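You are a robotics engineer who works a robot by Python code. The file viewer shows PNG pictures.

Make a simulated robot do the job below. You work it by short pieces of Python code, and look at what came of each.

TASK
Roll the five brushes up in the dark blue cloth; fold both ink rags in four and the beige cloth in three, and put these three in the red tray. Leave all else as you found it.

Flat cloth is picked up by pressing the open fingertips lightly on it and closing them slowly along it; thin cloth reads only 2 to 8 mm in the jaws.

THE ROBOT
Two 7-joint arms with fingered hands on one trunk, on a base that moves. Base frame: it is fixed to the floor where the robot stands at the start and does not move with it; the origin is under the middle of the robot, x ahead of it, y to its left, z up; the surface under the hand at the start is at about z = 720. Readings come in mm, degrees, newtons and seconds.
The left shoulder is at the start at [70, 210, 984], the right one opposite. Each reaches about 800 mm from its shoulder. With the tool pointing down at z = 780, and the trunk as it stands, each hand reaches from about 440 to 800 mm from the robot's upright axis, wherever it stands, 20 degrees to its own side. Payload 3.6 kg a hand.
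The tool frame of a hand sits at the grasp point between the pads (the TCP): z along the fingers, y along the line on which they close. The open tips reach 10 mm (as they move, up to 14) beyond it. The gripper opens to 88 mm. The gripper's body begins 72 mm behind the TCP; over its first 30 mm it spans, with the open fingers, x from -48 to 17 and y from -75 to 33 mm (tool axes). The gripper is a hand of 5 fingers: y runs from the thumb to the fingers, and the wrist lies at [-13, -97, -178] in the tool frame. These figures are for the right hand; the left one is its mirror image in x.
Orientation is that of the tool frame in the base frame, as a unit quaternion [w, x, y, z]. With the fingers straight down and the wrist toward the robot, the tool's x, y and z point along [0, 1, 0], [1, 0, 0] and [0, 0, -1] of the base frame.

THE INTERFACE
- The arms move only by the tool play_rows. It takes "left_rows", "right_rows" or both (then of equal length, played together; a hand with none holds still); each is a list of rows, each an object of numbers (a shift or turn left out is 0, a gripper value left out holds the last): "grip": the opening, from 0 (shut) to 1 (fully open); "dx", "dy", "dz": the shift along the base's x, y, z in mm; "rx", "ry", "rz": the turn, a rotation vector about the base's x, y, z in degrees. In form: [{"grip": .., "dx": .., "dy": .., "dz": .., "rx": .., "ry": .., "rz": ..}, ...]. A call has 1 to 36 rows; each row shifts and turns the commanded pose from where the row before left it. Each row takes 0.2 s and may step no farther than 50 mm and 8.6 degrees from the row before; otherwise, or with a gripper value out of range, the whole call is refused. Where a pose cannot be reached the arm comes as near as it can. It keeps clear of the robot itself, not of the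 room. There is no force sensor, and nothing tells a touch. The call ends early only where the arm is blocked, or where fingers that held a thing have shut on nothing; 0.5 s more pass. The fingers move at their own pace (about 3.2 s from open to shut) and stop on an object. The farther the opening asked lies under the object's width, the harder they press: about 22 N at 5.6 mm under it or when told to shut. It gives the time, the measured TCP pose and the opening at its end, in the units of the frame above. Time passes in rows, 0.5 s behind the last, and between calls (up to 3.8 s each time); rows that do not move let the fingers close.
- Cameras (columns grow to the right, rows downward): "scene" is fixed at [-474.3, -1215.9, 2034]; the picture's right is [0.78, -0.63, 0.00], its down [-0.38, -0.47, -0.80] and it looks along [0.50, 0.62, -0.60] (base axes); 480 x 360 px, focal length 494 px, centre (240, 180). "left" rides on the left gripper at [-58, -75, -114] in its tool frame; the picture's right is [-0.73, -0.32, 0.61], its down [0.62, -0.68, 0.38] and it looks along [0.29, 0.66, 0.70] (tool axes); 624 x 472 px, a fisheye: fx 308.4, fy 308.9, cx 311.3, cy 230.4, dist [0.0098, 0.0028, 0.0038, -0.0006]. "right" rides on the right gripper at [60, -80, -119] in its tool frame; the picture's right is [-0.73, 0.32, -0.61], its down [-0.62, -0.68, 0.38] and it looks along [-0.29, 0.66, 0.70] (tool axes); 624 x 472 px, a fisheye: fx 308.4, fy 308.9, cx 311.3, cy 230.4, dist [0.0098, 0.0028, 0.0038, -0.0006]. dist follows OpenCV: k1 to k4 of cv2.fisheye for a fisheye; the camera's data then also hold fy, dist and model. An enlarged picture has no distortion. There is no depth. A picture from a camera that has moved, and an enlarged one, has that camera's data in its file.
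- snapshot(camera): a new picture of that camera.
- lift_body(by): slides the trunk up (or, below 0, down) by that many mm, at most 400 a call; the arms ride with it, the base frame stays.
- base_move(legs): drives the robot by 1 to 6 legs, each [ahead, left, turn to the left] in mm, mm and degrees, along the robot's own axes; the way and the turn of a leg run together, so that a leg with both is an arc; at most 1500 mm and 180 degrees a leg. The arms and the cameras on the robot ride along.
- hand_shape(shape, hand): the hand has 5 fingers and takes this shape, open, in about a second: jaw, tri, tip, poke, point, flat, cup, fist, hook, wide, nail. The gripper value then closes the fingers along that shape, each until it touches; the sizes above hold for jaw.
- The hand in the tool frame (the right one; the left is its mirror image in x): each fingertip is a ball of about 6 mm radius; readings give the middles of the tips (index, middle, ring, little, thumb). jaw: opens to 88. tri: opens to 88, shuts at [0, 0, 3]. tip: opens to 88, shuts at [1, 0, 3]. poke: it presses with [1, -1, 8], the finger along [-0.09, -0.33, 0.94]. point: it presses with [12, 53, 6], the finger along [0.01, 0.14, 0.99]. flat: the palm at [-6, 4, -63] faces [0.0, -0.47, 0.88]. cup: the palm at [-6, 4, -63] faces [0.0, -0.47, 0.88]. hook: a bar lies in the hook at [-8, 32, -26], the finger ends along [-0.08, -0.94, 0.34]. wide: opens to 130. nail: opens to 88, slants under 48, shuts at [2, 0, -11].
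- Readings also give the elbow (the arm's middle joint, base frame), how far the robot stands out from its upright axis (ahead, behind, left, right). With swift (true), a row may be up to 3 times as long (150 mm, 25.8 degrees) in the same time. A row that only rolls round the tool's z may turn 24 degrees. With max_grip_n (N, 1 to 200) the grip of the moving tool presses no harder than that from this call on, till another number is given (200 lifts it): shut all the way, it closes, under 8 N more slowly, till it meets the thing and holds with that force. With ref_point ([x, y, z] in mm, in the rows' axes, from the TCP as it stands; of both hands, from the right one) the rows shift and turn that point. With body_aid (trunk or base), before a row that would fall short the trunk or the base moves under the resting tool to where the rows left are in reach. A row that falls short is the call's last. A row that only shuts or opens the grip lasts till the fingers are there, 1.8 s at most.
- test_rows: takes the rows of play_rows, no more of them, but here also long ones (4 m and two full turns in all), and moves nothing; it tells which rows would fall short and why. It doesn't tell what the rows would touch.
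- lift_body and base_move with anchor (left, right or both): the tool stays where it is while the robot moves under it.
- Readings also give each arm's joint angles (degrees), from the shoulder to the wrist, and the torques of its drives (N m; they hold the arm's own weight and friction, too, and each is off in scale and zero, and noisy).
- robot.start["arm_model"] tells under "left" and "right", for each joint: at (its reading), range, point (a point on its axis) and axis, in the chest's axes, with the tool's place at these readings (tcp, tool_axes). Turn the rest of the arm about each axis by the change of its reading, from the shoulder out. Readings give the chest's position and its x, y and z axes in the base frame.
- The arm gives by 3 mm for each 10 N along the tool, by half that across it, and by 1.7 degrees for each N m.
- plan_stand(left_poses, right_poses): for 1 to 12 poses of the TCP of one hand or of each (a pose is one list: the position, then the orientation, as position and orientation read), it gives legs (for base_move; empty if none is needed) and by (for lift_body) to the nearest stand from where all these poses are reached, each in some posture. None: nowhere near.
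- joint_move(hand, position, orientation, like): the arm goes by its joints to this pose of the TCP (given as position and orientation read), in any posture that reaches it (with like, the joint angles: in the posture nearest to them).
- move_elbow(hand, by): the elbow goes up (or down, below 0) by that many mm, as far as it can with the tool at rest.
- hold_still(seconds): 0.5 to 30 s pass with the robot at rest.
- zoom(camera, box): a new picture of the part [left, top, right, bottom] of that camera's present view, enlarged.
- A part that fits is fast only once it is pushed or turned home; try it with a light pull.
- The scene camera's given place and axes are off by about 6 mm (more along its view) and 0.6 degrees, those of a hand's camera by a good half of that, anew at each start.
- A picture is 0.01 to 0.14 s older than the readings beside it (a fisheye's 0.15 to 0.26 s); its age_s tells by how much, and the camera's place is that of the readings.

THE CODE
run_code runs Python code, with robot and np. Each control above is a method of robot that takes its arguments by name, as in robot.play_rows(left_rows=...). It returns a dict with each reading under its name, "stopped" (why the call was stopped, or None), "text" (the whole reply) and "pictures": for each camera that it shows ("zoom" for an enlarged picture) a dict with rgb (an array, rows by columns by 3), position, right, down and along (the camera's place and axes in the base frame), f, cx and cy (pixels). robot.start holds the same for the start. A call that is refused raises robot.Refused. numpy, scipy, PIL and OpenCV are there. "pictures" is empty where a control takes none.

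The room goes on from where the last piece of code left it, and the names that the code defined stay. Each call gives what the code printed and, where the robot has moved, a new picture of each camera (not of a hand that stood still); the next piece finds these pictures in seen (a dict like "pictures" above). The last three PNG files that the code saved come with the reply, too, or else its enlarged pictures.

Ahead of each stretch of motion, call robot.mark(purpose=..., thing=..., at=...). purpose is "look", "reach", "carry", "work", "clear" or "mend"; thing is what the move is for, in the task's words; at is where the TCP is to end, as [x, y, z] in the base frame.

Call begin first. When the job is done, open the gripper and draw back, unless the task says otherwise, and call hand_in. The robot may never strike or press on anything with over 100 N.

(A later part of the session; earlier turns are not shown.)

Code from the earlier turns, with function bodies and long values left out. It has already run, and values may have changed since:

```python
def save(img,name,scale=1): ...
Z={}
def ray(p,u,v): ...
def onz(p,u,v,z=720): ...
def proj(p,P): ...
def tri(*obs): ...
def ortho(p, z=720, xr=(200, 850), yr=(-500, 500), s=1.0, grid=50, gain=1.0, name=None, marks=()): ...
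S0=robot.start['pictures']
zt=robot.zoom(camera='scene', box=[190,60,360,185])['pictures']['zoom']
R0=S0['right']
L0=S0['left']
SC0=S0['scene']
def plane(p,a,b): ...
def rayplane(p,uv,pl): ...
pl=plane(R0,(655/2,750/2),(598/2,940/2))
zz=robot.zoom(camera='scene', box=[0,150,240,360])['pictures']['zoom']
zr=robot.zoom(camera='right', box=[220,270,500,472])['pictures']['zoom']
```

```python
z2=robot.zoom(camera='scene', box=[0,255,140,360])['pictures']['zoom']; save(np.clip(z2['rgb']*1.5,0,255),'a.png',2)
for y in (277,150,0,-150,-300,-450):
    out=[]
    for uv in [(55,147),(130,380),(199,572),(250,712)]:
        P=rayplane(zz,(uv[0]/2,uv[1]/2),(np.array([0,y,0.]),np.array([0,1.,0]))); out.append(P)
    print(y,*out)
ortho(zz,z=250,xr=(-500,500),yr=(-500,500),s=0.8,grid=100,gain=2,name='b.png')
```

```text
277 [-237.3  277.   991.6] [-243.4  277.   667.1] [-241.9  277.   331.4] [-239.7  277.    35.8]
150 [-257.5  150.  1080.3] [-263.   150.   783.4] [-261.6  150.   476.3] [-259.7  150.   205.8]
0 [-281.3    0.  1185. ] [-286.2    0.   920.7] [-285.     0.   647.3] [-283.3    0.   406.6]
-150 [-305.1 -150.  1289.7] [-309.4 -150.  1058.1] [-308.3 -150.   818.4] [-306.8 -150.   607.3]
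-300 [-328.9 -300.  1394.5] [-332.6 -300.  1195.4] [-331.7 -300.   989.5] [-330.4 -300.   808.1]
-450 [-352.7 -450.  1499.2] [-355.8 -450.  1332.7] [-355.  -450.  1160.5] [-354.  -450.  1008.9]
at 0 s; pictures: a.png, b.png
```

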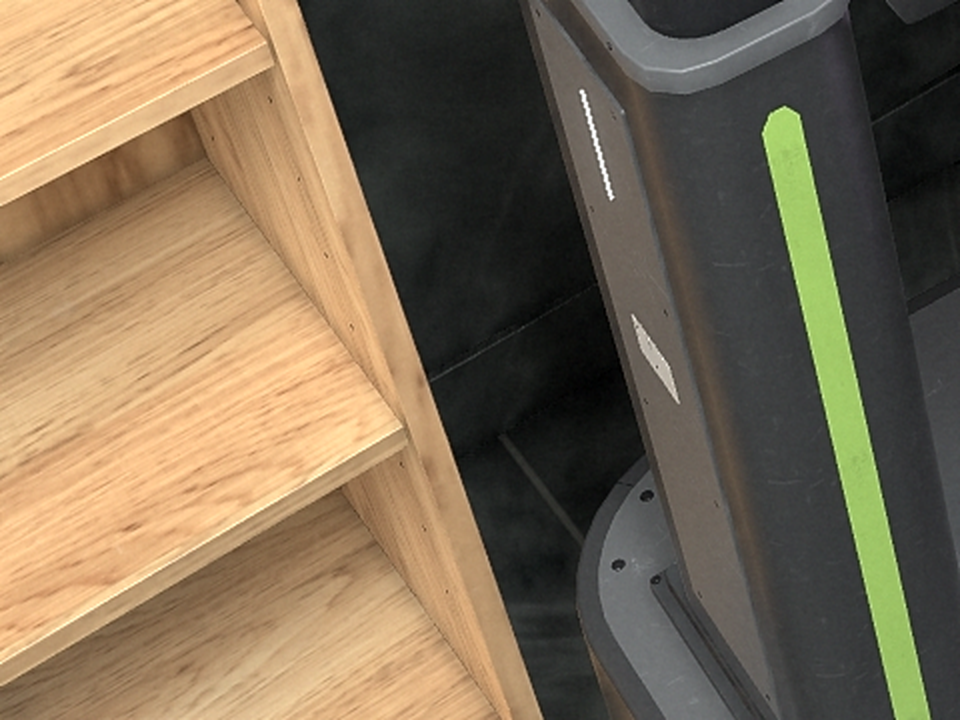

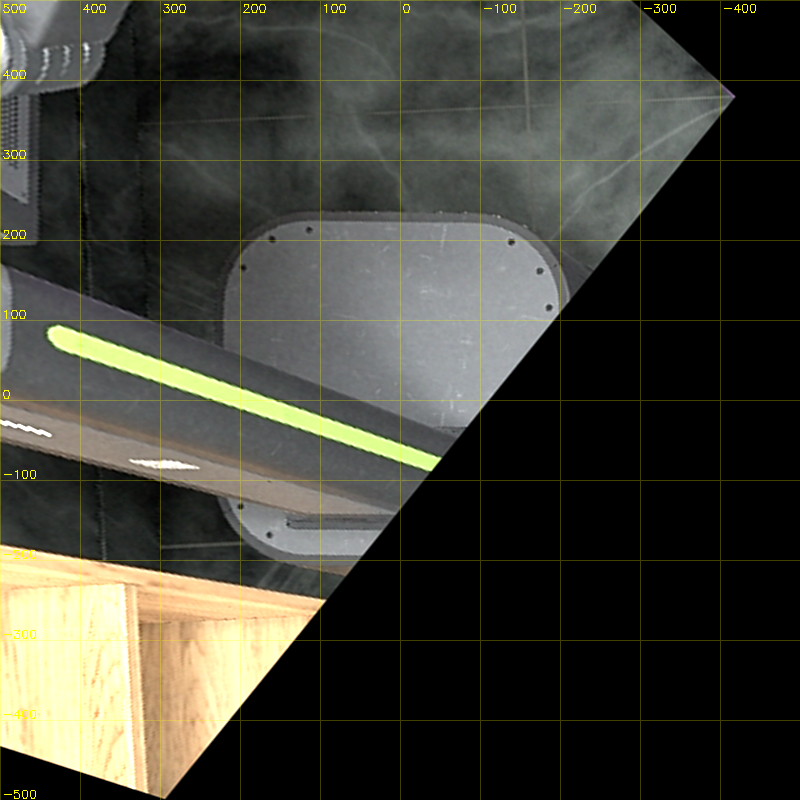

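```python
from scipy.spatial.transform import Rotation as Rot, Slerp
def q2R(q): return Rot.from_quat([q[1],q[2],q[3],q[0]])
def R2q(R):
    q=R.as_quat(); return [float(q[3]),float(q[0]),float(q[1]),float(q[2])]
DOWN=Rot.from_matrix(np.array([[0,1,0],[1,0,0],[0,0,-1.]]).T)
def ori(yaw=0,pitch=0,roll=0):
    # yaw about base z (deg, + = fingers' side turns left); pitch + = tool z leans toward the fingers' side (ahead); roll about closing line
    return Rot.from_euler('z',yaw,degrees=True)*Rot.from_euler('y',-pitch,degrees=True)*Rot.from_euler('x',roll,degrees=True)*DOWN
for h,P,R in [('right',[735,-50,735],ori(90)),('right',[735,-200,735],ori(90)),('right',[735,-200,735],ori(90,0,30)),('left',[735,-200,735],ori(-90)),('right',[400,-130,730],ori(0)),('right',[330,-210,725],ori(0)),('left',[330,-60,725],ori(0)),('left',[560,-60,725],ori(0))]:
    r=robot.plan_stand(**{h+'_poses':[list(P)+R2q(R)]})
    print(h,P,r['text'])
d=np.array([735,-50,735])-np.array(robot.start['right_position'])
r=robot.test_rows(right_rows=[dict(dx=d[0],dy=d[1],dz=d[2],rz=90)])
print(r)
```

```text
right [735, -50, 735] legs: [[225.0, 0.0, 0.0]]
by: 0.0
right [735, -200, 735] legs: [[225.0, 0.0, 0.0]]
by: 0.0
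right [735, -200, 735] legs: [[225.0, 0.0, 0.0], [0.0, 0.0, 30.0]]
by: 0.0
left [735, -200, 735] legs: [[225.0, -150.0, 0.0]]
by: 0.0
right [400, -130, 730] legs: []
by: 0.0
right [330, -210, 725] legs: []
by: 100.0
left [330, -60, 725] legs: []
by: 0.0
left [560, -60, 725] legs: []
by: 0.0
{'stopped': None, 'text': 'right hand would fall short: row 1 (row 1: the arm is stretched; short by 68.0 mm and 21.0 degrees; no clear posture reaches the last pose from here; it does with the base 200.0 mm ahead and 0.0 to the left; with body_aid the robot looks for a place from which the rows are in reach)\nright fingertips at the last pose, as now bent (base frame): [[729.0, -1.0, 734.0], [743.0, 0.0, 733.0], [757.0, 0.0, 736.0], [770.0, -2.0, 752.0], [734.0, -100.0, 735.0]]', 'right hand would fall short': 'row 1 (row 1: the arm is stretched; short by 68.0 mm and 21.0 degrees; no clear posture reaches the last pose from here; it does with the base 200.0 mm ahead and 0.0 to the left; with body_aid the robot looks for a place from which the rows are in reach)', 'right fingertips at the last pose, as now bent (base frame)': [[729.0, -1.0, 734.0], [743.0, 0.0, 733.0], [757.0, 0.0, 736.0], [770.0, -2.0, 752.0], [734.0, -100.0, 735.0]], 'pictures': {}}
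at 0 s; pictures: scene
```

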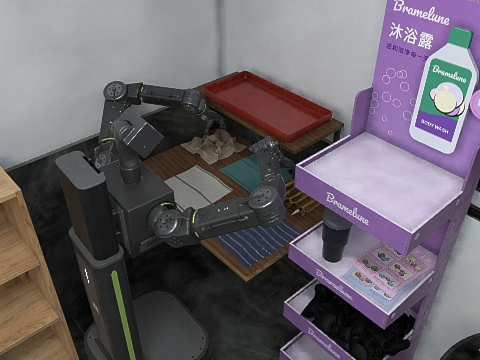

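```python
from scipy.optimize import least_squares
AM=robot.start['arm_model']
def fk(h,q,chest=(0,0,984),hd=0):
    m=AM[h]; R=np.eye(3); t=np.zeros(3); pts=[];axs=[]
    for i in range(7):
        p=np.array(m['point'][i]);a=np.array(m['axis'][i]);a=a/np.linalg.norm(a)
        pts.append(R@p+t); axs.append(R@a)
        Ri=Rot.from_rotvec(a*np.radians(q[i]-m['at'][i])).as_matrix()
        t=R@(p-Ri@p)+t; R=R@Ri
    tcp=R@np.array(m['tcp'])+t; T=R@np.array(m['tool_axes']).T
    C=Rot.from_euler('z',hd,degrees=True).as_matrix(); c=np.array(chest,float)+C@np.array([2.8,0,0])
    return C@tcp+c, C@T, np.array(pts)@C.T+c
def ik(h,P,R,chest=(0,0,984),hd=0,q0=None,elz=None):
    m=AM[h]; lo,hi=np.array(m['range']).T
    q0=np.array(m['at'] if q0 is None else q0,float); Rm=R.as_matrix()
    def f(q):
        p,T,pts=fk(h,q,chest,hd)
        e=Rot.from_matrix(Rm.T@T).as_rotvec()
        r=list(p-P)+list(e*300)+list((q-q0)*0.003)
        if elz is not None: r.append((pts[3][2]-elz)*0.02)
        return r
    s=least_squares(f,np.clip(q0,lo+2.1,hi-2.1),bounds=(lo+2,hi-2),max_nfev=60)
    p,T,pts=fk(h,s.x,chest,hd)
    return s.x,np.linalg.norm(p-P),np.degrees(Rot.from_matrix(Rm.T@T).magnitude()),pts
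for h in ('left','right'):
    p,T,pts=fk(h,AM[h]['at']); print(p,pts[1],pts[3],pts[5], np.linalg.norm(pts[3]-pts[1]),np.linalg.norm(pts[5]-pts[3]))
def show(h,P,R,chest,hd=0,**k):
    q,e,a,pts=ik(h,np.array(P,float),R,chest,hd,**k)
    print(h,P,'ch',chest,'err %.1f %.1f'%(e,a),'q',q.round(0),'elb',pts[3].round(0),'wr',pts[5].round(0))
for ch in [(0,0,984),(60,0,984),(120,0,984),(120,0,1060)]:
    for y in (-50,-200):
        for R,n in [(ori(90),'y90'),(ori(90,0,25),'r25'),(ori(90,0,-25),'r-25')]:
            print(n,R.as_matrix()[:,2].round(2),end=' '); show('right',[735,y,740],R,ch)
```

```text
[528.4 203.  956. ] [ 70.  210.2 984.4] [ 233.2  431.5 1123.4] [ 430.5  215.7 1133.3] 308.10538781397514 292.5661292767842
[ 559.6 -174.7  930.7] [  70.  -210.4  984.3] [ 273.2 -410.8 1100.6] [ 462.  -187.3 1108.1] 308.18191056582145 292.666943811562
y90 [ 0.  0. -1.] right [735, -50, 740] ch (0, 0, 984) err 57.4 7.3 q [  86.   -0. -107.   11.  143.  -70.  -87.] elb [ 375. -181.  953.] wr [ 665. -153.  923.]
r25 [-0.4  0.  -0.9] right [735, -50, 740] ch (0, 0, 984) err 105.9 15.3 q [  88.    2. -123.   16.  162.  -79.  -74.] elb [ 377. -195.  957.] wr [ 665. -162.  918.]
r-25 [ 0.4 -0.  -0.9] right [735, -50, 740] ch (0, 0, 984) err 6.4 0.7 q [  83.   -1. -101.   11.  138.  -56. -102.] elb [ 374. -178.  944.] wr [ 662. -147.  907.]
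y90 [ 0.  0. -1.] right [735, -200, 740] ch (0, 0, 984) err 58.7 7.6 q [  86.   12. -113.   11.  149.  -77.  -97.] elb [ 374. -249.  954.] wr [ 663. -286.  926.]
r25 [-0.4  0.  -0.9] right [735, -200, 740] ch (0, 0, 984) err 104.5 17.9 q [  91.   16. -127.   24.  162.  -79.  -82.] elb [ 371. -273.  971.] wr [ 659. -278.  918.]
r-25 [ 0.4 -0.  -0.9] right [735, -200, 740] ch (0, 0, 984) err 8.2 1.0 q [  84.   13. -105.   11.  148.  -64. -114.] elb [ 373. -254.  945.] wr [ 660. -294.  907.]
y90 [ 0.  0. -1.] right [735, -50, 740] ch (60, 0, 984) err 16.2 2.1 q [  86.   -1. -113.   11.  149.  -75.  -86.] elb [ 435. -179.  951.] wr [ 724. -149.  920.]
r25 [-0.4  0.  -0.9] right [735, -50, 740] ch (60, 0, 984) err 65.2 10.8 q [  89.    4. -123.   23.  162.  -79.  -72.] elb [ 437. -208.  962.] wr [ 721. -156.  910.]
r-25 [ 0.4 -0.  -0.9] right [735, -50, 740] ch (60, 0, 984) err 0.0 0.0 q [ 83.  22. -93.  58. 111. -43. -73.] elb [ 424. -297.  948.] wr [ 671. -147.  906.]
y90 [ 0.  0. -1.] right [735, -200, 740] ch (60, 0, 984) err 17.7 2.6 q [  88.   15. -126.   17.  162.  -79.  -98.] elb [ 432. -265.  960.] wr [ 721. -293.  920.]
r25 [-0.4  0.  -0.9] right [735, -200, 740] ch (60, 0, 984) err 68.7 13.3 q [  93.   20. -128.   33.  162.  -79.  -81.] elb [ 427. -292.  980.] wr [ 711. -281.  911.]
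r-25 [ 0.4 -0.  -0.9] right [735, -200, 740] ch (60, 0, 984) err 0.0 0.0 q [ 85.  37. -97.  57. 128. -50. -94.] elb [ 392. -370.  958.] wr [ 671. -297.  907.]
y90 [ 0.  0. -1.] right [735, -50, 740] ch (120, 0, 984) err 0.0 0.0 q [ 85.  18. -94.  51. 123. -65. -67.] elb [ 489. -279.  955.] wr [ 748. -147.  918.]
r25 [-0.4  0.  -0.9] right [735, -50, 740] ch (120, 0, 984) err 30.1 5.7 q [  90.    7. -123.   31.  162.  -79.  -71.] elb [ 498. -223.  970.] wr [ 773. -151.  902.]
r-25 [ 0.4 -0.  -0.9] right [735, -50, 740] ch (120, 0, 984) err 0.0 0.0 q [ 83.  32. -93.  81.  97. -40. -55.] elb [ 463. -348.  948.] wr [ 671. -147.  906.]
y90 [ 0.  0. -1.] right [735, -200, 740] ch (120, 0, 984) err 0.0 0.0 q [  91.   31. -110.   49.  142.  -70.  -86.] elb [ 466. -347.  980.] wr [ 748. -297.  918.]
r25 [-0.4  0.  -0.9] right [735, -200, 740] ch (120, 0, 984) err 38.8 8.3 q [  95.   24. -130.   43.  162.  -79.  -80.] elb [ 480. -315.  992.] wr [ 758. -286.  904.]
r-25 [ 0.4 -0.  -0.9] right [735, -200, 740] ch (120, 0, 984) err 0.0 0.0 q [  91.   48. -106.   80.  125.  -40.  -85.] elb [ 416. -420.  980.] wr [ 671. -297.  907.]
y90 [ 0.  0. -1.] right [735, -50, 740] ch (120, 0, 1060) err 0.0 0.0 q [  79.   14. -100.   42.  130.  -60.  -76.] elb [ 488. -256.  998.] wr [ 748. -147.  918.]
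r25 [-0.4  0.  -0.9] right [735, -50, 740] ch (120, 0, 1060) err 36.5 5.8 q [  81.    3. -124.   21.  162.  -79.  -77.] elb [ 491. -201.  996.] wr [ 767. -152.  910.]
r-25 [ 0.4 -0.  -0.9] right [735, -50, 740] ch (120, 0, 1060) err 0.0 0.0 q [  79.   29. -102.   75.  102.  -30.  -62.] elb [ 467. -333. 1002.] wr [ 671. -147.  906.]
y90 [ 0.  0. -1.] right [735, -200, 740] ch (120, 0, 1060) err 0.0 0.0 q [  82.   27. -110.   40.  144.  -67.  -93.] elb [ 472. -325. 1012.] wr [ 748. -297.  918.]
r25 [-0.4  0.  -0.9] right [735, -200, 740] ch (120, 0, 1060) err 41.1 7.9 q [  85.   20. -129.   32.  162.  -79.  -85.] elb [ 484. -293. 1017.] wr [ 757. -286.  912.]
r-25 [ 0.4 -0.  -0.9] right [735, -200, 740] ch (120, 0, 1060) err 0.0 0.0 q [  82.   45. -107.   74.  130.  -34.  -95.] elb [ 425. -406. 1020.] wr [ 671. -297.  907.]
at 0 s; pictures: none, as the robot has not moved
```

```python
print('floor thing',onz(zr,300/1.5,860/1.5,0),onz(zr,600/1.5,890/1.5,0))
for ch,hd in [((80,-100,1010),0),((80,-80,1010),-10),((80,-60,1010),-20)]:
    print('----',ch,hd)
    for lean in (10,20):
        for y in (-45,-195):
            show('left',[725,y,745],ori(-90,0,lean),ch,hd)
        show('left',[440,-130,735],ori(0,30,lean),ch,hd)
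    for h,y in (('left',-45),('right',-220)):
        for x,p in ((560,0),(400,40),(470,-20)):
            show(h,[x,y,725],ori(0,p),ch,hd)
print(ori(-90,0,20).as_matrix())
```

```text
floor thing [  345.8 -1091.7     0. ] [  433.8 -1734.4     0. ]
---- (80, -100, 1010) 0
left [725, -45, 745] ch (80, -100, 1010) err 0.0 0.0 q [ 84.  18. -98.  50. 124. -55. -75.] elb [448. 179. 976.] wr [707.  52. 922.]
left [725, -195, 745] ch (80, -100, 1010) err 0.1 0.0 q [ 81. -15. -87.  12. 116. -60. -78.] elb [436.   4. 965.] wr [706. -98. 922.]
left [440, -130, 735] ch (80, -100, 1010) err 40.9 10.2 q [ 125.  -21. -135.  129.   55.  -79.  157.] elb [ 390.  -19. 1155.] wr [ 318. -123.  891.]
left [725, -45, 745] ch (80, -100, 1010) err 0.0 0.0 q [  86.   24. -102.   64.  119.  -41.  -72.] elb [440. 211. 985.] wr [676.  52. 916.]
left [725, -195, 745] ch (80, -100, 1010) err 0.0 0.0 q [ 80.   1. -92.  46. 104. -44. -61.] elb [453.  86. 959.] wr [676. -98. 916.]
left [440, -130, 735] ch (80, -100, 1010) err 50.6 12.6 q [ 126.  -21. -134.  126.   63.  -79.  148.] elb [ 387.  -19. 1158.] wr [ 327. -138.  897.]
left [560, -45, 725] ch (80, -100, 1010) err 0.0 0.0 q [ 100.   26. -122.  117.   45.  -68.  108.] elb [ 435.  222. 1045.] wr [463. -32. 903.]
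left [400, -45, 725] ch (80, -100, 1010) err 0.0 0.0 q [ -7.  30. -69. 139. -68. -79.  67.] elb [128. 240. 732.] wr [211. -32. 799.]
left [470, -45, 725] ch (80, -100, 1010) err 0.0 0.0 q [ 102.   27. -121.  124.   67.  -66.  102.] elb [ 431.  228. 1058.] wr [440. -32. 925.]
right [560, -220, 725] ch (80, -100, 1010) err 0.0 0.0 q [  93.   42. -116.  122.   39.  -68.   97.] elb [ 396. -495. 1013.] wr [ 463. -233.  903.]
right [400, -220, 725] ch (80, -100, 1010) err 12.9 1.4 q [-24.  37. -50. 142. -69. -63.  73.] elb [  64. -478.  766.] wr [ 213. -227.  783.]
right [470, -220, 725] ch (80, -100, 1010) err 0.0 0.0 q [  99.   43. -119.  129.   63.  -68.   93.] elb [ 392. -499. 1037.] wr [ 440. -233.  925.]
---- (80, -80, 1010) -10
left [725, -45, 745] ch (80, -80, 1010) err 0.0 0.0 q [  91.   34. -111.   66.  131.  -44.  -70.] elb [ 477.  213. 1007.] wr [707.  52. 922.]
left [725, -195, 745] ch (80, -80, 1010) err 0.0 0.0 q [ 84.  11. -97.  48. 115. -48. -57.] elb [490.  92. 973.] wr [707. -98. 922.]
left [440, -130, 735] ch (80, -80, 1010) err 38.6 9.8 q [ 127.  -21. -138.  131.   62.  -79.  163.] elb [ 396.  -53. 1160.] wr [ 317. -130.  890.]
left [725, -45, 745] ch (80, -80, 1010) err 0.0 0.0 q [  92.   38. -112.   77.  119.  -32.  -64.] elb [ 469.  236. 1011.] wr [676.  52. 916.]
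left [725, -195, 745] ch (80, -80, 1010) err 0.0 0.0 q [ 84.  16. -99.  62. 100. -38. -47.] elb [491. 121. 975.] wr [676. -98. 916.]
left [440, -130, 735] ch (80, -80, 1010) err 46.2 11.8 q [ 127.  -21. -137.  127.   70.  -79.  153.] elb [ 395.  -53. 1161.] wr [ 326. -147.  893.]
left [560, -45, 725] ch (80, -80, 1010) err 0.0 0.0 q [  99.   36. -122.  124.   42.  -74.  112.] elb [ 471.  228. 1036.] wr [463. -32. 903.]
left [400, -45, 725] ch (80, -80, 1010) err 0.0 0.0 q [-18.  27. -62. 140. -76. -79.  68.] elb [132. 242. 735.] wr [211. -32. 799.]
left [470, -45, 725] ch (80, -80, 1010) err 0.0 0.0 q [ 103.   36. -123.  130.   64.  -69.  110.] elb [ 468.  228. 1056.] wr [440. -32. 925.]
right [560, -220, 725] ch (80, -80, 1010) err 0.0 0.0 q [  93.   32. -114.  114.   42.  -63.   91.] elb [ 359. -484. 1012.] wr [ 463. -233.  903.]
right [400, -220, 725] ch (80, -80, 1010) err 6.1 0.6 q [ -3.  44. -65. 142. -58. -67.  74.] elb [  78. -489.  770.] wr [ 213. -230.  792.]
right [470, -220, 725] ch (80, -80, 1010) err 0.0 0.0 q [  99.   33. -117.  121.   67.  -65.   85.] elb [ 354. -489. 1039.] wr [ 440. -233.  925.]
---- (80, -60, 1010) -20
left [725, -45, 745] ch (80, -60, 1010) err 0.0 0.0 q [  93.   49. -112.   78.  124.  -40.  -62.] elb [ 500.  238. 1012.] wr [707.  52. 922.]
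left [725, -195, 745] ch (80, -60, 1010) err 0.0 0.0 q [  91.   26. -111.   63.  122.  -38.  -50.] elb [ 526.  116. 1005.] wr [707. -98. 922.]
left [440, -130, 735] ch (80, -60, 1010) err 34.2 8.9 q [ 127.  -21. -141.  132.   69.  -79.  169.] elb [ 397.  -87. 1160.] wr [ 313. -138.  885.]
left [725, -45, 745] ch (80, -60, 1010) err 0.0 0.0 q [ 100.   51. -123.   88.  117.  -26.  -57.] elb [ 494.  249. 1033.] wr [676.  52. 916.]
left [725, -195, 745] ch (80, -60, 1010) err 0.0 0.0 q [  90.   30. -108.   74.   98.  -31.  -36.] elb [ 525.  137. 1002.] wr [676. -98. 916.]
left [440, -130, 735] ch (80, -60, 1010) err 39.8 10.5 q [ 127.  -21. -140.  128.   77.  -79.  158.] elb [ 397.  -87. 1160.] wr [ 321. -157.  886.]
left [560, -45, 725] ch (80, -60, 1010) err 0.0 0.0 q [ 100.   46. -125.  130.   41.  -78.  117.] elb [ 504.  226. 1034.] wr [463. -32. 903.]
left [400, -45, 725] ch (80, -60, 1010) err 0.0 0.0 q [-28.  23. -55. 141. -83. -79.  70.] elb [138. 245. 744.] wr [211. -32. 799.]
left [470, -45, 725] ch (80, -60, 1010) err 0.0 0.0 q [ 104.   45. -125.  136.   62.  -72.  116.] elb [ 502.  224. 1052.] wr [440. -32. 925.]
right [560, -220, 725] ch (80, -60, 1010) err 0.0 0.0 q [  93.   21. -113.  106.   46.  -58.   84.] elb [ 322. -464. 1013.] wr [ 463. -233.  903.]
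right [400, -220, 725] ch (80, -60, 1010) err 0.0 0.0 q [  38.   45. -100.  141.  -46.  -79.   87.] elb [ 139. -515.  820.] wr [ 211. -233.  799.]
right [470, -220, 725] ch (80, -60, 1010) err 0.0 0.0 q [  98.   23. -115.  113.   70.  -62.   76.] elb [ 315. -472. 1038.] wr [ 440. -233.  925.]
[[ 0.9  0.   0.3]
 [ 0.  -1.   0. ]
 [ 0.3 -0.  -0.9]]
at 0 s; pictures: none, as the robot has not moved
```

```python
def _u(a): a=np.array(a,float); return a/np.linalg.norm(a)
def rv(a,t): # batch rotation matrices about a single axis
    K=np.array([[0,-a[2],a[1]],[a[2],0,-a[0]],[-a[1],a[0],0]]); t=np.asarray(t)[...,None,None]
    return np.eye(3)+np.sin(t)*K+(1-np.cos(t))*(K@K)
def sp1(a,p,q):
    p=p-(p@a)[...,None]*a; q=q-(q@a)[...,None]*a
    return np.arctan2(np.cross(p,q)@a,(p*q).sum(-1))
def dec3(a1,a2,a3,R):
    v=R@a3; c=a1@a2; d1=v@a1; d2=a2@a3
    al=(c*d2-d1)/(c*c-1); be=(c*d1-d2)/(c*c-1); n=np.cross(a1,a2)
    g2=(1-al**2-be**2-2*al*be*c)/(n@n); out=[]
    for s in (1,-1):
        z=al[:,None]*a1+be[:,None]*a2+s*np.sqrt(np.maximum(g2,0))[:,None]*n
        t2=sp1(a2,np.broadcast_to(a3,z.shape),z); t1=sp1(a1,z,v)
        Rr=np.swapaxes(rv(a1,t1)@rv(a2,t2),-1,-2)@R; p=_u(np.cross(a3,a2))
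        t3=sp1(a3,np.broadcast_to(p,z.shape),Rr@p); out.append(np.degrees(np.stack([t1,t2,t3],-1)))
    return out
def aik(h,P,R,chest=(0,0,984),hd=0,n=72):
    m=AM[h]; A=[_u(a) for a in m['axis']]; pt=np.array(m['point']); at=np.array(m['at']); lo,hi=np.array(m['range']).T
    C=Rot.from_euler('z',hd,degrees=True).as_matrix(); c=np.array(chest,float)+C@np.array([2.8,0,0])
    T0=np.array(m['tool_axes']).T; Rd=C.T@R.as_matrix()@T0.T; Pl=C.T@(np.array(P,float)-c)
    S,E,W=pt[1],pt[3],pt[5]; Wd=Pl+Rd@(W-np.array(m['tcp'])); D=np.linalg.norm(Wd-S)
    ts=np.radians(np.linspace(11,hi[3],140)-at[3]); Ws=E+rv(A[3],ts)@(W-E); ds=np.linalg.norm(Ws-S,axis=1)
    if D>ds.max() or D<ds.min(): return np.zeros((0,7)),np.zeros((0,3)),C@Wd+c,np.zeros(0)
    t4=np.interp(-D,-ds,ts); R4=rv(A[3],t4); W1=E+R4@(W-E)
    u=_u(W1-S);w=_u(Wd-S); ax=np.cross(u,w); R0=rv(_u(ax),np.arctan2(np.linalg.norm(ax),u@w))
    Rs=rv(w,np.linspace(0,2*np.pi,n,endpoint=False))@R0
    Rw=np.swapaxes(Rs@R4,-1,-2)@Rd; El=(S+Rs@(E-S))@C.T+c
    Q=[];EE=[]
    for s in dec3(A[0],A[1],A[2],Rs):
        for w_ in dec3(A[4],A[5],A[6],Rw):
            q=np.concatenate([s,np.full((n,1),np.degrees(t4)),w_],1)+at; q=(q+180)%360-180
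            Q.append(q);EE.append(El)
    Q=np.concatenate(Q);EE=np.concatenate(EE); mg=np.minimum(Q-lo,hi-Q).min(1); ok=mg>0
    return Q[ok],EE[ok],C@Wd+c,mg[ok]
def best(h,P,R,chest,hd=0,full=False):
    Q,E,W,mg=aik(h,P,R,chest,hd)
    if len(Q)==0: return None if full else -1
    C=Rot.from_euler('z',hd,degrees=True).as_matrix(); El=(E-np.array(chest))@C; sg=1 if h=='left' else -1
    ok=((sg*El[:,1]>200)|(El[:,0]>230))&((E[:,2]>810)|(E[:,0]<190))
    if not ok.any(): return None if full else -1
    i=np.argmax(np.where(ok,mg,-1))
    return (Q[i].round(0),E[i].round(0),W.round(0),round(mg[i])) if full else round(mg[i])
print(best('right',[562,-174.5,927.3],ori(),(0,0,984),full=True))
for y in (-10,-160):
  for zc in (900,984,1070,1150,1230):
    print('y',y,'zc',zc,' | '.join(f'p{p}:'+str([best('right',[x,y,730],ori(0,p),(0,0,zc)) for x in (330,380,430,480,530,580)]) for p in (-25,0,25,50)))
```

```text
(array([ 131.,   42., -122.,  104.,   86.,  -61.,   62.]), array([ 264., -398., 1133.]), array([ 465., -187., 1105.]), 20)
y -10 zc 900 p-25:[15, 23, 22, 20, 20, 17] | p0:[2, 9, 18, 20, 23, 23] | p25:[-1, 1, 8, 10, 11, 15] | p50:[-1, 3, 8, 15, 17, -1]
y -10 zc 984 p-25:[16, 22, 22, 21, 23, 21] | p0:[4, 11, 16, 19, 20, 24] | p25:[-1, -1, 1, 3, 7, 12] | p50:[11, 14, 19, 25, 28, 29]
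y -10 zc 1070 p-25:[19, 20, 22, 24, 24, 25] | p0:[7, 9, 13, 16, 22, 25] | p25:[14, 18, 16, 16, 18, 15] | p50:[26, 29, 31, 32, 31, 31]
y -10 zc 1150 p-25:[19, 22, 24, 25, 28, 24] | p0:[3, 7, 13, 18, 22, 29] | p25:[28, 28, 27, 26, 28, 28] | p50:[31, 30, 32, 31, 31, 30]
y -10 zc 1230 p-25:[19, 23, 27, 29, 26, -1] | p0:[18, 17, 16, 21, 28, 30] | p25:[31, 31, 31, 30, 31, 31] | p50:[27, 27, 28, 27, 25, 22]
y -160 zc 900 p-25:[2, 13, 15, 18, 17, 18] | p0:[-1, -1, 5, 16, 21, 25] | p25:[-1, -1, -1, 3, 14, 19] | p50:[-1, -1, -1, 2, 12, 22]
y -160 zc 984 p-25:[3, 14, 19, 21, 22, 21] | p0:[-1, -1, 8, 18, 23, 26] | p25:[-1, -1, 0, 9, 12, 19] | p50:[-1, 1, 6, 13, 22, 31]
y -160 zc 1070 p-25:[10, 19, 22, 24, 25, 27] | p0:[-1, 6, 15, 21, 26, 30] | p25:[1, 6, 12, 20, 28, 29] | p50:[15, 18, 22, 29, 36, 45]
y -160 zc 1150 p-25:[20, 22, 26, 27, 30, 31] | p0:[12, 12, 19, 25, 30, 35] | p25:[17, 21, 27, 34, 40, 41] | p50:[33, 36, 40, 46, 45, 46]
y -160 zc 1230 p-25:[24, 27, 31, 32, 34, 35] | p0:[27, 26, 25, 30, 36, 42] | p25:[35, 39, 44, 46, 46, 47] | p50:[36, 40, 41, 41, 41, 40]
at 0 s; pictures: none, as the robot has not moved
```

```python
OBS={'shelf':([585,-212,1043],[880,445,1103]),'stand_top':([465,-770,1035],[800,-325,1135]),'stand_low':([465,-770,700],[800,-325,782]),
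     'stand_back':([720,-770,0],[800,-318,1700]),'cup':([520,-520,720],[630,-395,930]),'table':([278,-318,698],[855,545,720]),'wall':([880,-2000,0],[1000,2000,2500])}
def boxd(P,b): return np.linalg.norm(np.maximum(np.maximum(np.array(b[0])-P,P-np.array(b[1])),0),axis=-1)
def clear(S,E,W,R=None,P=None,h='right'):
    t=np.linspace(0,1,10)[:,None]
    pts=[(S+(E-S)*t,55),(E[None],62),(E+(W-E)*t,43),(W[None],50)]
    if R is not None:
        sx=1 if h=='right' else -1
        pts.append(((np.array(P)+R.apply([sx*60,-80,-119]))[None],20)); pts.append(((np.array(P)+R.apply([-sx*13,-55,-120]))[None],40))
    o=[(float(min((boxd(p,b)-r).min() for p,r in pts)),k) for k,b in OBS.items()]
    d,k=min(o); return round(d),k
def shoulder(h,ch,hd=0): return np.array(ch)+Rot.from_euler('z',hd,degrees=True).apply([70,210 if h=='left' else -210,0])
def rep(h,P,R,ch,hd=0):
    b=best(h,P,R,ch,hd,True)
    if b is None: return 'X'
    return f"m{b[3]} {clear(shoulder(h,ch,hd),b[1],b[2],R,P,h)} ez{b[1][2]:.0f}"
for ch,hd in [((100,-60,1060),0),((120,-60,1100),0),((120,-120,1100),0),((120,-60,1100),-15),((120,60,1100),-15)]:
    print('----',ch,hd)
    for h,yaw,sg in (('left',-90,1),('right',90,-1),('right',-90,1)):
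        for lean in (10,25):
            print(h,yaw,lean,[rep(h,[722,y,745],ori(yaw,0,sg*lean),ch,hd) for y in (-45,-195)],'place',[rep(h,[x,-130,735],ori(0,p,sg*lean),ch,hd) for x,p in ((450,0),(450,30),(500,30))])
```

```text
---- (100, -60, 1060) 0
left -90 10 ["m37 (27, 'shelf') ez1015", 'X'] place ["m4 (77, 'shelf') ez1123", 'X', 'X']
left -90 25 ["m47 (56, 'shelf') ez986", "m21 (63, 'shelf') ez968"] place ['X', 'X', 'X']
right 90 10 ["m34 (-21, 'stand_top') ez1002", "m33 (-43, 'stand_top') ez1024"] place ["m4 (19, 'stand_top') ez1148", "m11 (47, 'table') ez770", "m16 (47, 'table') ez759"]
right 90 25 ["m42 (4, 'stand_top') ez970", "m46 (-13, 'stand_top') ez1008"] place ["m5 (77, 'table') ez1159", "m7 (26, 'table') ez765", "m7 (26, 'table') ez755"]
right -90 10 ['X', "m3 (1, 'shelf') ez1070"] place ["m3 (-58, 'stand_top') ez1104", "m6 (48, 'table') ez818", "m11 (48, 'table') ez812"]
right -90 25 ['X', "m5 (3, 'stand_top') ez1086"] place ["m3 (-1, 'stand_top') ez1031", "m7 (37, 'table') ez904", "m12 (37, 'table') ez920"]
---- (120, -60, 1100) 0
left -90 10 ["m40 (11, 'shelf') ez1034", "m10 (33, 'shelf') ez1006"] place ["m2 (56, 'shelf') ez1122", 'X', 'X']
left -90 25 ["m48 (52, 'shelf') ez990", "m22 (53, 'shelf') ez983"] place ['X', 'X', 'X']
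right 90 10 ["m36 (-35, 'stand_top') ez1012", "m37 (-59, 'stand_top') ez1044"] place ["m1 (32, 'stand_top') ez1140", "m17 (47, 'table') ez820", "m20 (47, 'table') ez806"]
right 90 25 ["m43 (-14, 'stand_top') ez987", "m49 (-21, 'stand_top') ez1014"] place ["m1 (61, 'shelf') ez1152", "m12 (26, 'table') ez814", "m12 (26, 'table') ez800"]
right -90 10 ['X', "m5 (-14, 'shelf') ez1090"] place ["m3 (91, 'table') ez807", "m12 (48, 'table') ez849", "m16 (48, 'table') ez846"]
right -90 25 ["m0 (35, 'shelf') ez1043", "m6 (-7, 'stand_top') ez1093"] place ["m6 (-20, 'stand_top') ez1035", "m13 (37, 'table') ez905", "m17 (37, 'table') ez914"]
---- (120, -120, 1100) 0
left -90 10 ["m39 (14, 'shelf') ez1036", "m26 (34, 'shelf') ez997"] place ["m5 (60, 'shelf') ez1149", "m13 (47, 'table') ez806", "m10 (47, 'table') ez794"]
left -90 25 ["m49 (49, 'shelf') ez1003", "m33 (48, 'shelf') ez991"] place ['X', 'X', 'X']
right 90 10 ["m26 (-28, 'stand_top') ez1002", "m39 (-61, 'stand_top') ez1034"] place ["m6 (37, 'stand_top') ez1153", "m17 (47, 'table') ez811", "m17 (47, 'table') ez799"]
right 90 25 ["m33 (-14, 'stand_top') ez987", "m50 (-36, 'stand_top') ez1014"] place ["m0 (64, 'stand_top') ez1141", 'X', 'X']
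right -90 10 ['X', "m3 (-4, 'shelf') ez1075"] place ["m4 (-62, 'stand_top') ez1109", "m17 (48, 'table') ez813", "m21 (48, 'table') ez804"]
right -90 25 ['X', "m6 (-11, 'stand_top') ez1086"] place ["m10 (78, 'table') ez807", "m16 (37, 'table') ez847", "m21 (37, 'table') ez852"]
---- (120, -60, 1100) -15
left -90 10 ["m46 (-2, 'shelf') ez1036", "m43 (-8, 'shelf') ez1016"] place ["m7 (44, 'shelf') ez1151", 'X', 'X']
left -90 25 ["m53 (31, 'shelf') ez1010", "m47 (14, 'shelf') ez991"] place ["m1 (52, 'shelf') ez1137", 'X', 'X']
right 90 10 ['X', "m20 (-19, 'stand_back') ez1015"] place ["m7 (-2, 'stand_top') ez1142", "m22 (47, 'table') ez804", "m26 (47, 'table') ez796"]
right 90 25 ["m17 (9, 'stand_top') ez989", "m37 (10, 'cup') ez996"] place ['X', "m16 (26, 'table') ez803", "m7 (26, 'table') ez792"]
right -90 10 ['X', 'X'] place ["m12 (-15, 'stand_top') ez1083", "m17 (48, 'table') ez832", "m23 (48, 'table') ez827"]
right -90 25 ['X', "m6 (21, 'stand_top') ez1054"] place ["m15 (42, 'stand_top') ez1027", "m18 (37, 'table') ez905", "m25 (37, 'table') ez906"]
---- (120, 60, 1100) -15
left -90 10 ["m45 (-9, 'shelf') ez1018", 'X'] place ['X', 'X', 'X']
left -90 25 ["m51 (5, 'shelf') ez1005", "m23 (28, 'shelf') ez991"] place ['X', 'X', 'X']
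right 90 10 ["m18 (39, 'shelf') ez1007", 'X'] place ["m4 (17, 'stand_top') ez1096", "m13 (47, 'table') ez854", "m19 (47, 'table') ez834"]
right 90 25 ["m33 (33, 'stand_top') ez996", "m36 (-6, 'stand_top') ez1032"] place ['X', "m18 (26, 'table') ez814", "m24 (26, 'table') ez800"]
right -90 10 ['X', "m9 (18, 'shelf') ez1061"] place ["m11 (91, 'table') ez1058", "m13 (48, 'table') ez977", "m19 (48, 'table') ez976"]
right -90 25 ["m3 (50, 'shelf') ez1033", "m11 (36, 'shelf') ez1068"] place ["m15 (78, 'table') ez1054", "m18 (37, 'table') ez994", "m24 (37, 'table') ez989"]
at 0 s; pictures: none, as the robot has not moved
```

```python
for ch,hd in [((80,-170,1000),0),((80,-170,1060),0),((100,-170,1060),0),((100,-200,1060),0),((100,-170,1100),0),((70,-170,1000),-8)]:
    print('----',ch,hd)
    for lean in (0,8,15):
        print(lean,[rep('left',[722,y,745],ori(-90,0,lean),ch,hd) for y in (-45,-195)],'place',[rep('left',[x,-130,735],ori(0,p,lean),ch,hd) for x,p in ((450,0),(500,0),(450,30),(500,30))])
for ch in [(20,-170,1100),(20,-170,1170),(20,-100,1100),(20,-100,1170)]:
    print(ch)
    for h,y in (('left',-50),('right',-215)):
        print(h,[rep(h,[x,y,730],ori(0,p),ch) for x,p in ((560,0),(430,45),(470,0),(470,-25),(500,-25),(480,50))])
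```

```text
---- (80, -170, 1000) 0
0 ["m13 (36, 'shelf') ez998", 'X'] place ["m7 (86, 'shelf') ez1099", "m14 (91, 'shelf') ez1112", "m4 (51, 'table') ez701", "m10 (25, 'table') ez693"]
8 ["m26 (33, 'shelf') ez1009", "m27 (43, 'shelf') ez986"] place ["m10 (96, 'table') ez1146", "m13 (94, 'shelf') ez1126", "m7 (50, 'table') ez698", "m4 (18, 'table') ez692"]
15 ["m34 (44, 'shelf') ez1002", "m34 (55, 'shelf') ez972"] place ["m12 (94, 'table') ez1155", "m12 (94, 'table') ez1136", 'X', 'X']
---- (80, -170, 1060) 0
0 ['X', 'X'] place ["m7 (76, 'shelf') ez1131", "m11 (74, 'shelf') ez1100", "m12 (51, 'table') ez771", "m18 (51, 'table') ez758"]
8 ["m27 (24, 'shelf') ez1025", "m24 (44, 'shelf') ez986"] place ["m8 (84, 'shelf') ez1144", "m10 (76, 'shelf') ez1130", "m16 (50, 'table') ez767", "m16 (50, 'table') ez754"]
15 ["m36 (34, 'shelf') ez1021", "m31 (48, 'shelf') ez986"] place ["m7 (94, 'shelf') ez1153", "m9 (81, 'shelf') ez1139", "m10 (41, 'table') ez760", "m11 (41, 'table') ez753"]
---- (100, -170, 1060) 0
0 ["m20 (15, 'shelf') ez1027", "m20 (31, 'shelf') ez1000"] place ["m7 (56, 'shelf') ez1129", "m11 (54, 'shelf') ez1117", "m11 (51, 'table') ez782", "m16 (51, 'table') ez761"]
8 ["m32 (19, 'shelf') ez1032", "m31 (37, 'shelf') ez995"] place ["m7 (65, 'shelf') ez1143", "m10 (56, 'shelf') ez1131", "m14 (50, 'table') ez777", "m18 (50, 'table') ez758"]
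15 ["m39 (32, 'shelf') ez1020", "m36 (44, 'shelf') ez988"] place ["m8 (78, 'shelf') ez1153", "m9 (63, 'shelf') ez1140", "m13 (41, 'table') ez767", "m9 (41, 'table') ez754"]
---- (100, -200, 1060) 0
0 ["m18 (14, 'shelf') ez1030", "m23 (20, 'shelf') ez1016"] place ["m4 (55, 'shelf') ez1114", "m10 (60, 'shelf') ez1103", "m7 (51, 'table') ez790", "m12 (51, 'table') ez768"]
8 ["m30 (21, 'shelf') ez1030", "m34 (21, 'shelf') ez1020"] place ["m5 (63, 'shelf') ez1143", "m7 (59, 'shelf') ez1132", "m10 (50, 'table') ez783", "m15 (50, 'table') ez765"]
15 ["m36 (35, 'shelf') ez1018", "m40 (33, 'shelf') ez1009"] place ["m5 (73, 'shelf') ez1153", "m6 (62, 'shelf') ez1142", "m13 (41, 'table') ez779", "m16 (41, 'table') ez759"]
---- (100, -170, 1100) 0
0 ["m19 (8, 'shelf') ez1039", 'X'] place ["m5 (48, 'shelf') ez1125", "m9 (49, 'shelf') ez1117", "m18 (51, 'table') ez828", "m22 (51, 'table') ez805"]
8 ["m32 (14, 'shelf') ez1041", "m28 (33, 'shelf') ez1004"] place ["m5 (56, 'shelf') ez1139", "m8 (49, 'shelf') ez1130", "m21 (50, 'table') ez817", "m25 (50, 'table') ez802"]
15 ["m39 (26, 'shelf') ez1032", "m33 (37, 'shelf') ez1003"] place ["m4 (67, 'shelf') ez1149", "m7 (56, 'shelf') ez1139", "m16 (41, 'table') ez808", "m16 (41, 'table') ez797"]
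---- (70, -170, 1000) -8
0 ["m18 (28, 'shelf') ez1008", "m22 (31, 'shelf') ez997"] place ["m2 (68, 'shelf') ez1101", "m10 (72, 'shelf') ez1097", "m0 (51, 'table') ez710", "m6 (29, 'table') ez697"]
8 ["m29 (32, 'shelf') ez1009", "m33 (34, 'shelf') ez997"] place ["m5 (79, 'shelf') ez1133", "m9 (70, 'shelf') ez1113", "m4 (50, 'table') ez701", "m6 (21, 'table') ez693"]
15 ["m35 (46, 'shelf') ez995", "m39 (46, 'shelf') ez985"] place ["m8 (91, 'shelf') ez1144", "m8 (74, 'shelf') ez1125", "m1 (41, 'table') ez698", 'X']
(20, -170, 1100)
left ["m26 (90, 'table') ez1061", "m25 (16, 'table') ez822", "m16 (90, 'table') ez1073", "m24 (102, 'table') ez1081", "m24 (98, 'shelf') ez1075", "m34 (0, 'table') ez805"]
right ["m23 (15, 'stand_top') ez1065", "m31 (16, 'table') ez803", "m14 (14, 'stand_top') ez1091", "m23 (8, 'stand_top') ez1085", "m24 (-3, 'stand_top') ez1079", "m35 (0, 'table') ez796"]
(20, -170, 1170)
left ["m29 (90, 'table') ez1075", "m41 (16, 'table') ez885", "m18 (90, 'table') ez1084", "m27 (102, 'table') ez1096", "m27 (98, 'shelf') ez1090", "m42 (0, 'table') ez875"]
right ["m26 (17, 'stand_top') ez1078", "m35 (16, 'table') ez870", "m16 (21, 'stand_top') ez1099", "m26 (8, 'stand_top') ez1099", "m27 (-4, 'stand_top') ez1094", "m34 (0, 'table') ez865"]
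(20, -100, 1100)
left ["m24 (90, 'table') ez1071", "m30 (16, 'table') ez806", "m14 (90, 'table') ez1098", "m23 (102, 'table') ez1093", "m25 (98, 'shelf') ez1086", "m36 (0, 'table') ez797"]
right ["m25 (32, 'stand_top') ez1056", "m25 (16, 'table') ez830", "m16 (45, 'stand_top') ez1083", "m23 (17, 'stand_top') ez1091", "m26 (4, 'stand_top') ez1085", "m34 (0, 'table') ez817"]
(20, -100, 1170)
left ["m26 (90, 'table') ez1082", "m36 (16, 'table') ez871", "m15 (90, 'table') ez1090", "m25 (102, 'table') ez1104", "m27 (98, 'shelf') ez1098", "m34 (0, 'table') ez866"]
right ["m29 (30, 'stand_top') ez1073", "m41 (16, 'table') ez883", "m18 (50, 'stand_top') ez1095", "m26 (20, 'stand_top') ez1092", "m28 (0, 'stand_top') ez1101", "m41 (0, 'table') ez875"]
at 0 s; pictures: none, as the robot has not moved
```

```python
for ch,hd in [((80,-130,1000),0),((80,-100,1000),0),((70,-100,984),-8),((60,-80,984),-12),((60,-130,984),0)]:
    print('----',ch,hd)
    for lean in (10,15,20):
        print(lean,[rep('left',[722,y,745],ori(-90,0,lean),ch,hd) for y in (-45,-195)],'place',[rep('left',[x,-130,735],ori(0,p,lean),ch,hd) for x,p in ((430,-25),(500,-25),(430,-10))])
ch=(80,-130,984)
for P,R in [([400,-300,880],ori(20,-20)),([380,-320,880],ori(30,-20)),([400,-330,860],ori(40,0)),([380,-330,860],ori(40,10)),([380,-330,900],ori(50,0))]:
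    print(P,rep('right',P,R,ch),best('right',P,R,ch,full=True))
```

```text
---- (80, -130, 1000) 0
10 ["m30 (35, 'shelf') ez1006", "m23 (61, 'shelf') ez956"] place ["m21 (93, 'shelf') ez1125", "m20 (80, 'shelf') ez1107", "m17 (103, 'table') ez1140"]
15 ["m35 (47, 'shelf') ez993", "m27 (64, 'shelf') ez954"] place ["m19 (101, 'shelf') ez1136", "m17 (82, 'shelf') ez1117", "m15 (102, 'table') ez1150"]
20 ["m40 (55, 'shelf') ez985", "m31 (68, 'shelf') ez953"] place ["m17 (100, 'shelf') ez1131", "m16 (83, 'shelf') ez1112", "m13 (99, 'table') ez1145"]
---- (80, -100, 1000) 0
10 ["m31 (39, 'shelf') ez997", "m15 (61, 'shelf') ez957"] place ["m21 (92, 'shelf') ez1121", "m20 (80, 'shelf') ez1102", "m16 (103, 'table') ez1137"]
15 ["m36 (45, 'shelf') ez993", "m21 (64, 'shelf') ez955"] place ["m17 (93, 'shelf') ez1117", "m18 (83, 'shelf') ez1111", "m13 (102, 'table') ez1133"]
20 ["m41 (55, 'shelf') ez985", "m25 (68, 'shelf') ez954"] place ["m14 (103, 'shelf') ez1126", "m15 (85, 'shelf') ez1106", "m10 (99, 'table') ez1127"]
---- (70, -100, 984) -8
10 ["m33 (37, 'shelf') ez998", "m32 (47, 'shelf') ez978"] place ["m20 (80, 'shelf') ez1120", "m19 (70, 'shelf') ez1102", "m16 (103, 'table') ez1151"]
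15 ["m38 (45, 'shelf') ez991", "m36 (51, 'shelf') ez975"] place ["m18 (91, 'shelf') ez1132", "m16 (76, 'shelf') ez1112", "m17 (102, 'table') ez1147"]
20 ["m41 (55, 'shelf') ez981", "m39 (58, 'shelf') ez967"] place ["m16 (90, 'shelf') ez1127", "m14 (76, 'shelf') ez1108", "m14 (99, 'table') ez1154"]
---- (60, -80, 984) -12
10 ["m33 (37, 'shelf') ez998", "m34 (43, 'shelf') ez983"] place ["m19 (76, 'shelf') ez1118", "m18 (66, 'shelf') ez1100", "m16 (93, 'shelf') ez1135"]
15 ["m38 (44, 'shelf') ez991", "m38 (51, 'shelf') ez973"] place ["m17 (87, 'shelf') ez1129", "m15 (73, 'shelf') ez1109", "m16 (102, 'table') ez1145"]
20 ["m42 (54, 'shelf') ez980", "m41 (59, 'shelf') ez965"] place ["m15 (86, 'shelf') ez1124", "m13 (73, 'shelf') ez1104", "m15 (99, 'table') ez1151"]
---- (60, -130, 984) 0
10 ["m26 (45, 'shelf') ez992", 'X'] place ["m21 (107, 'table') ez1117", "m20 (89, 'shelf') ez1097", "m19 (103, 'table') ez1135"]
15 ["m32 (51, 'shelf') ez987", "m22 (68, 'shelf') ez948"] place ["m19 (106, 'table') ez1128", "m17 (91, 'shelf') ez1106", "m17 (102, 'table') ez1145"]
20 ["m38 (57, 'shelf') ez983", "m27 (72, 'shelf') ez946"] place ["m17 (104, 'table') ez1136", "m15 (93, 'shelf') ez1102", "m15 (99, 'table') ez1140"]
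[400, -300, 880] m1 (35, 'stand_top') ez1099 (array([ 136.,   61., -115.,  143.,  101.,  -74.,   58.]), array([ 276., -597., 1099.]), array([ 376., -322., 1080.]), 1)
[380, -320, 880] X None
[400, -330, 860] X None
[380, -330, 860] X None
[380, -330, 900] X None
at 0 s; pictures: none, as the robot has not moved
```

```python
from scipy.interpolate import PchipInterpolator
ST=dict(robot.start); CMD={}; GR={'left':1.0,'right':1.0}
def meas(h): return np.array(ST[h+'_position'],float), q2R(ST[h+'_orientation'])
def sync(hs=('left','right')):
    for h in hs: CMD[h]=meas(h)
sync()
def upd(r):
    for k,v in r.items():
        if k not in('pictures',): ST[k]=v
def chest(): 
    x,y,hd=ST['robot x, y, heading']; return (x,y,ST['chest position'][2]),hd
def brief(hs=('left','right')):
    print('t',ST['t'],'stopped',ST['stopped'],'base',ST['robot x, y, heading'],'chest z',ST['chest position'][2])
    for h in hs:
        P,R=meas(h)
        print(h,P,'off',P-CMD[h][0],'ang %.1f'%np.degrees((R*CMD[h][1].inv()).magnitude()),'gap',ST[h+'_finger_gap'],'elb',ST[h+'_elbow'],'q',np.round(ST[h+'_joint angles']))
def plan(ways,v=35,w=6.5,ns=None):
    # ways: {hand:[(P,R,grip),...]} same number of waypoints; grip is reached along that segment
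    K=len(next(iter(ways.values()))); W={}
    for h,ws in ways.items():
        L=[(CMD[h][0],CMD[h][1],GR[h])]
        for wp in ws:
            wp=tuple(wp)+(None,)*(3-len(wp))
            L.append((L[-1][0] if wp[0] is None else np.array(wp[0],float),L[-1][1] if wp[1] is None else wp[1],L[-1][2] if wp[2] is None else wp[2]))
        W[h]=L
    vs=v if hasattr(v,'__len__') else [v]*K
    if ns is None:
        ns=[max(1,int(np.ceil(max(max(np.linalg.norm(L[k+1][0]-L[k][0])/vs[k],np.degrees((L[k+1][1]*L[k][1].inv()).magnitude())/w) for L in W.values())-1e-6))) for k in range(K)]
    T=np.concatenate([[0],np.cumsum(ns)]); t=np.arange(T[-1]+1); rows={}; poses={}
    for h,L in W.items():
        P=PchipInterpolator(T,np.array([l[0] for l in L]))(t)
        Rs=Slerp(T,Rot.concatenate([l[1] for l in L]))(t); rr=[]
        for i in range(1,len(t)):
            k=np.searchsorted(T,i); d=P[i]-P[i-1]; r=np.degrees((Rs[i]*Rs[i-1].inv()).as_rotvec())
            rr.append(dict(dx=float(d[0]),dy=float(d[1]),dz=float(d[2]),rx=float(r[0]),ry=float(r[1]),rz=float(r[2]),grip=float(L[k][2])))
        rows[h]=rr; poses[h]=(P,Rs)
    return rows,poses,W
def go(left=None,right=None,v=35,w=6.5,ns=None,test=False,quiet=False,**kw):
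    ways={h:x for h,x in (('left',left),('right',right)) if x is not None}
    rows,poses,W=plan(ways,v,w,ns); n=len(next(iter(rows.values())))
    mx=max(np.linalg.norm([r['dx'],r['dy'],r['dz']]) for rr in rows.values() for r in rr)
    if test:
        r=robot.test_rows(**{h+'_rows':rr[:36] for h,rr in rows.items()}); print('n',n,'max step %.0f'%mx,[l for l in r['text'].split('\n') if 'fingertips' not in l]); return r
    for i in range(0,n,36):
        r=robot.play_rows(**{h+'_rows':rr[i:i+36] for h,rr in rows.items()},**kw); upd(r)
        if r['stopped']: break
    for h in ways: GR[h]=W[h][-1][2]; CMD[h]=(W[h][-1][0],W[h][-1][1])
    if not quiet or r['stopped']: brief(tuple(ways))
    if r['stopped']:
        print(r['text']); sync(tuple(ways)); raise RuntimeError('stopped')
    return r
def base(legs,**kw):
    r=robot.base_move(legs=legs,**kw); upd(r); sync(); brief(); return r
def lift(by,**kw):
    r=robot.lift_body(by=by,**kw); upd(r); sync(); brief(); return r
def g(mm): return float(np.clip(mm/88,0,1))
Rz12=Rot.from_euler('z',12,degrees=True)
ch2=(60,-80,984)
for P,R in [([370,-330,930],ori(0,-20)),([380,-300,930],ori(0,-20)),([390,-290,900],ori(5,-15)),([390,-290,900],ori(10,-5))]:
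    print(P,rep('right',P,R,ch2,-12),best('right',P,R,ch2,-12,full=True))
print(rep('left',[610,-45,830],ori(-90,0,12),ch2,-12))
def pre(P,R): return Rz12.apply(np.array(P)-[60,-80,0]),Rz12*R
PL,RL=pre([610,-45,830],ori(-90,0,12)); PR,RR=pre([385,-300,910],ori(0,-20))
print(PL,PR)
go(left=[(PL,RL,g(28))],right=[(PR,RR,None)],test=True)
```

```text
[370, -330, 930] m12 (66, 'stand_top') ez1187 (array([-17., 132.,  39., 132., 117., -63.,  50.]), array([ 122., -529., 1187.]), array([ 340., -343., 1130.]), 12)
[380, -300, 930] m13 (56, 'stand_top') ez1179 (array([ 153.,   47., -129.,  131.,  114.,  -67.,   57.]), array([ 158., -528., 1179.]), array([ 350., -313., 1130.]), 13)
[390, -290, 900] m9 (58, 'stand_top') ez1189 (array([ 154.,   43., -135.,  135.,  106.,  -55.,   59.]), array([ 162., -517., 1189.]), array([ 344., -307., 1097.]), 9)
[390, -290, 900] m2 (78, 'stand_top') ez1106 (array([ 134.,   58., -112.,  142.,   89.,  -67.,   63.]), array([ 169., -571., 1106.]), array([ 312., -317., 1086.]), 2)
m35 (-14, 'shelf') ez1034
[530.7 148.6 830. ] [ 363.6 -147.6  910. ]
n 13 max step 15 ['every row is in reach']
at 0 s; pictures: scene
```

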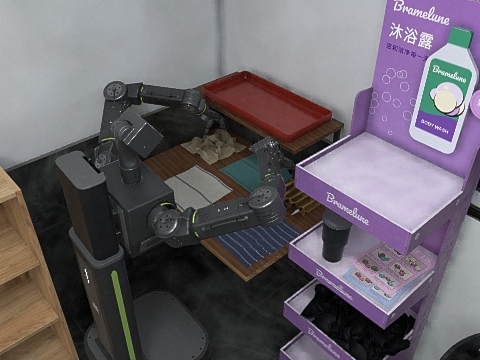

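```python
for P in ([600,-45,785],[660,-45,785],[722,-45,785]): print(rep('left',P,ori(-90,0,12),ch2,-12),best('left',P,ori(-90,0,12),ch2,-12,full=True))
PL,RL=pre([600,-45,785],ori(-90,0,12))
robot.mark(purpose='reach',thing='first brush',at=[600,-45,785])
r=go(left=[(PL,RL,g(28))],right=[(PR,RR,None)])
print(r['text'])
```

```text
m38 (32, 'shelf') ez1013 (array([ 100.,   53., -108.,  106.,  104.,  -42.,  -37.]), array([ 419.,  294., 1013.]), array([575.,  52., 962.]), 38)
m37 (22, 'shelf') ez1017 (array([ 100.,   46., -109.,   89.,  117.,  -44.,  -52.]), array([ 439.,  262., 1017.]), array([635.,  52., 962.]), 37)
m32 (14, 'shelf') ez1012 (array([  98.,   37., -110.,   68.,  130.,  -49.,  -66.]), array([ 461.,  216., 1012.]), array([697.,  52., 962.]), 32)
t 3.9 stopped None base [0.8, 0.5, 0.1] chest z 983.7
left [520.  145.6 785.3] off [-0.9 -0.9  0.3] ang 0.3 gap 26.9 elb [272.0, 439.0, 1024.0] q [ 104.   53. -112.  106.  107.  -40.  -37.]
right [ 362.5 -147.6  910.6] off [-1.1  0.   0.6] ang 0.1 gap 87.6 elb [212.0, -431.0, 1145.0] q [ 143.   51. -120.  132.  107.  -72.   62.]
t: 3.9
left_position: [520.0, 145.6, 785.3]
left_orientation: [-0.009, 0.989, 0.105, 0.102]
left_finger_gap: 26.9
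left_shape: jaw
left_fingertips: [[-4.5, 20.1, 2.1], [8.9, 21.1, 3.4], [22.9, 21.1, -0.5], [36.5, 22.1, -9.6], [-0.2, -20.4, 2.9]]
left_joint angles: [104.3, 53.1, -112.3, 106.4, 106.6, -39.6, -37.0]
left_joint torques: [11.4, -0.77, 6.66, -0.38, -0.03, 0.46, 0.06]
left_elbow: [272.0, 439.0, 1024.0]
right_position: [362.5, -147.6, 910.6]
right_orientation: [-0.109, 0.62, 0.765, -0.134]
right_finger_gap: 87.6
right_shape: jaw
right_fingertips: [[4.3, 48.4, 1.6], [-9.4, 50.5, 2.3], [-23.2, 50.0, -0.6], [-35.8, 48.6, -15.6], [-0.4, -50.5, 1.2]]
right_joint angles: [142.6, 50.6, -119.7, 132.3, 107.1, -71.6, 62.2]
right_joint torques: [9.13, -3.95, 5.56, -1.21, -0.15, -0.23, -0.18]
right_elbow: [212.0, -431.0, 1145.0]
left joints allow a turn about the tool's z of: [100.0, -10.0]
right joints allow a turn about the tool's z of: [80.0, -100.0]
trunk travel left (down, up): [-520.0, 420.0]
robot x, y, heading: [0.8, 0.5, 0.1]
stands out: [570.0, 270.0, 510.0, 500.0]
chest position: [2.5, 0.1, 983.7]
chest axes: [[1.0, 0.0, -0.0025], [0.0, 1.0, -0.0001], [0.0025, 0.0001, 1.0]]
at 4 s; pictures: scene, right, left
```

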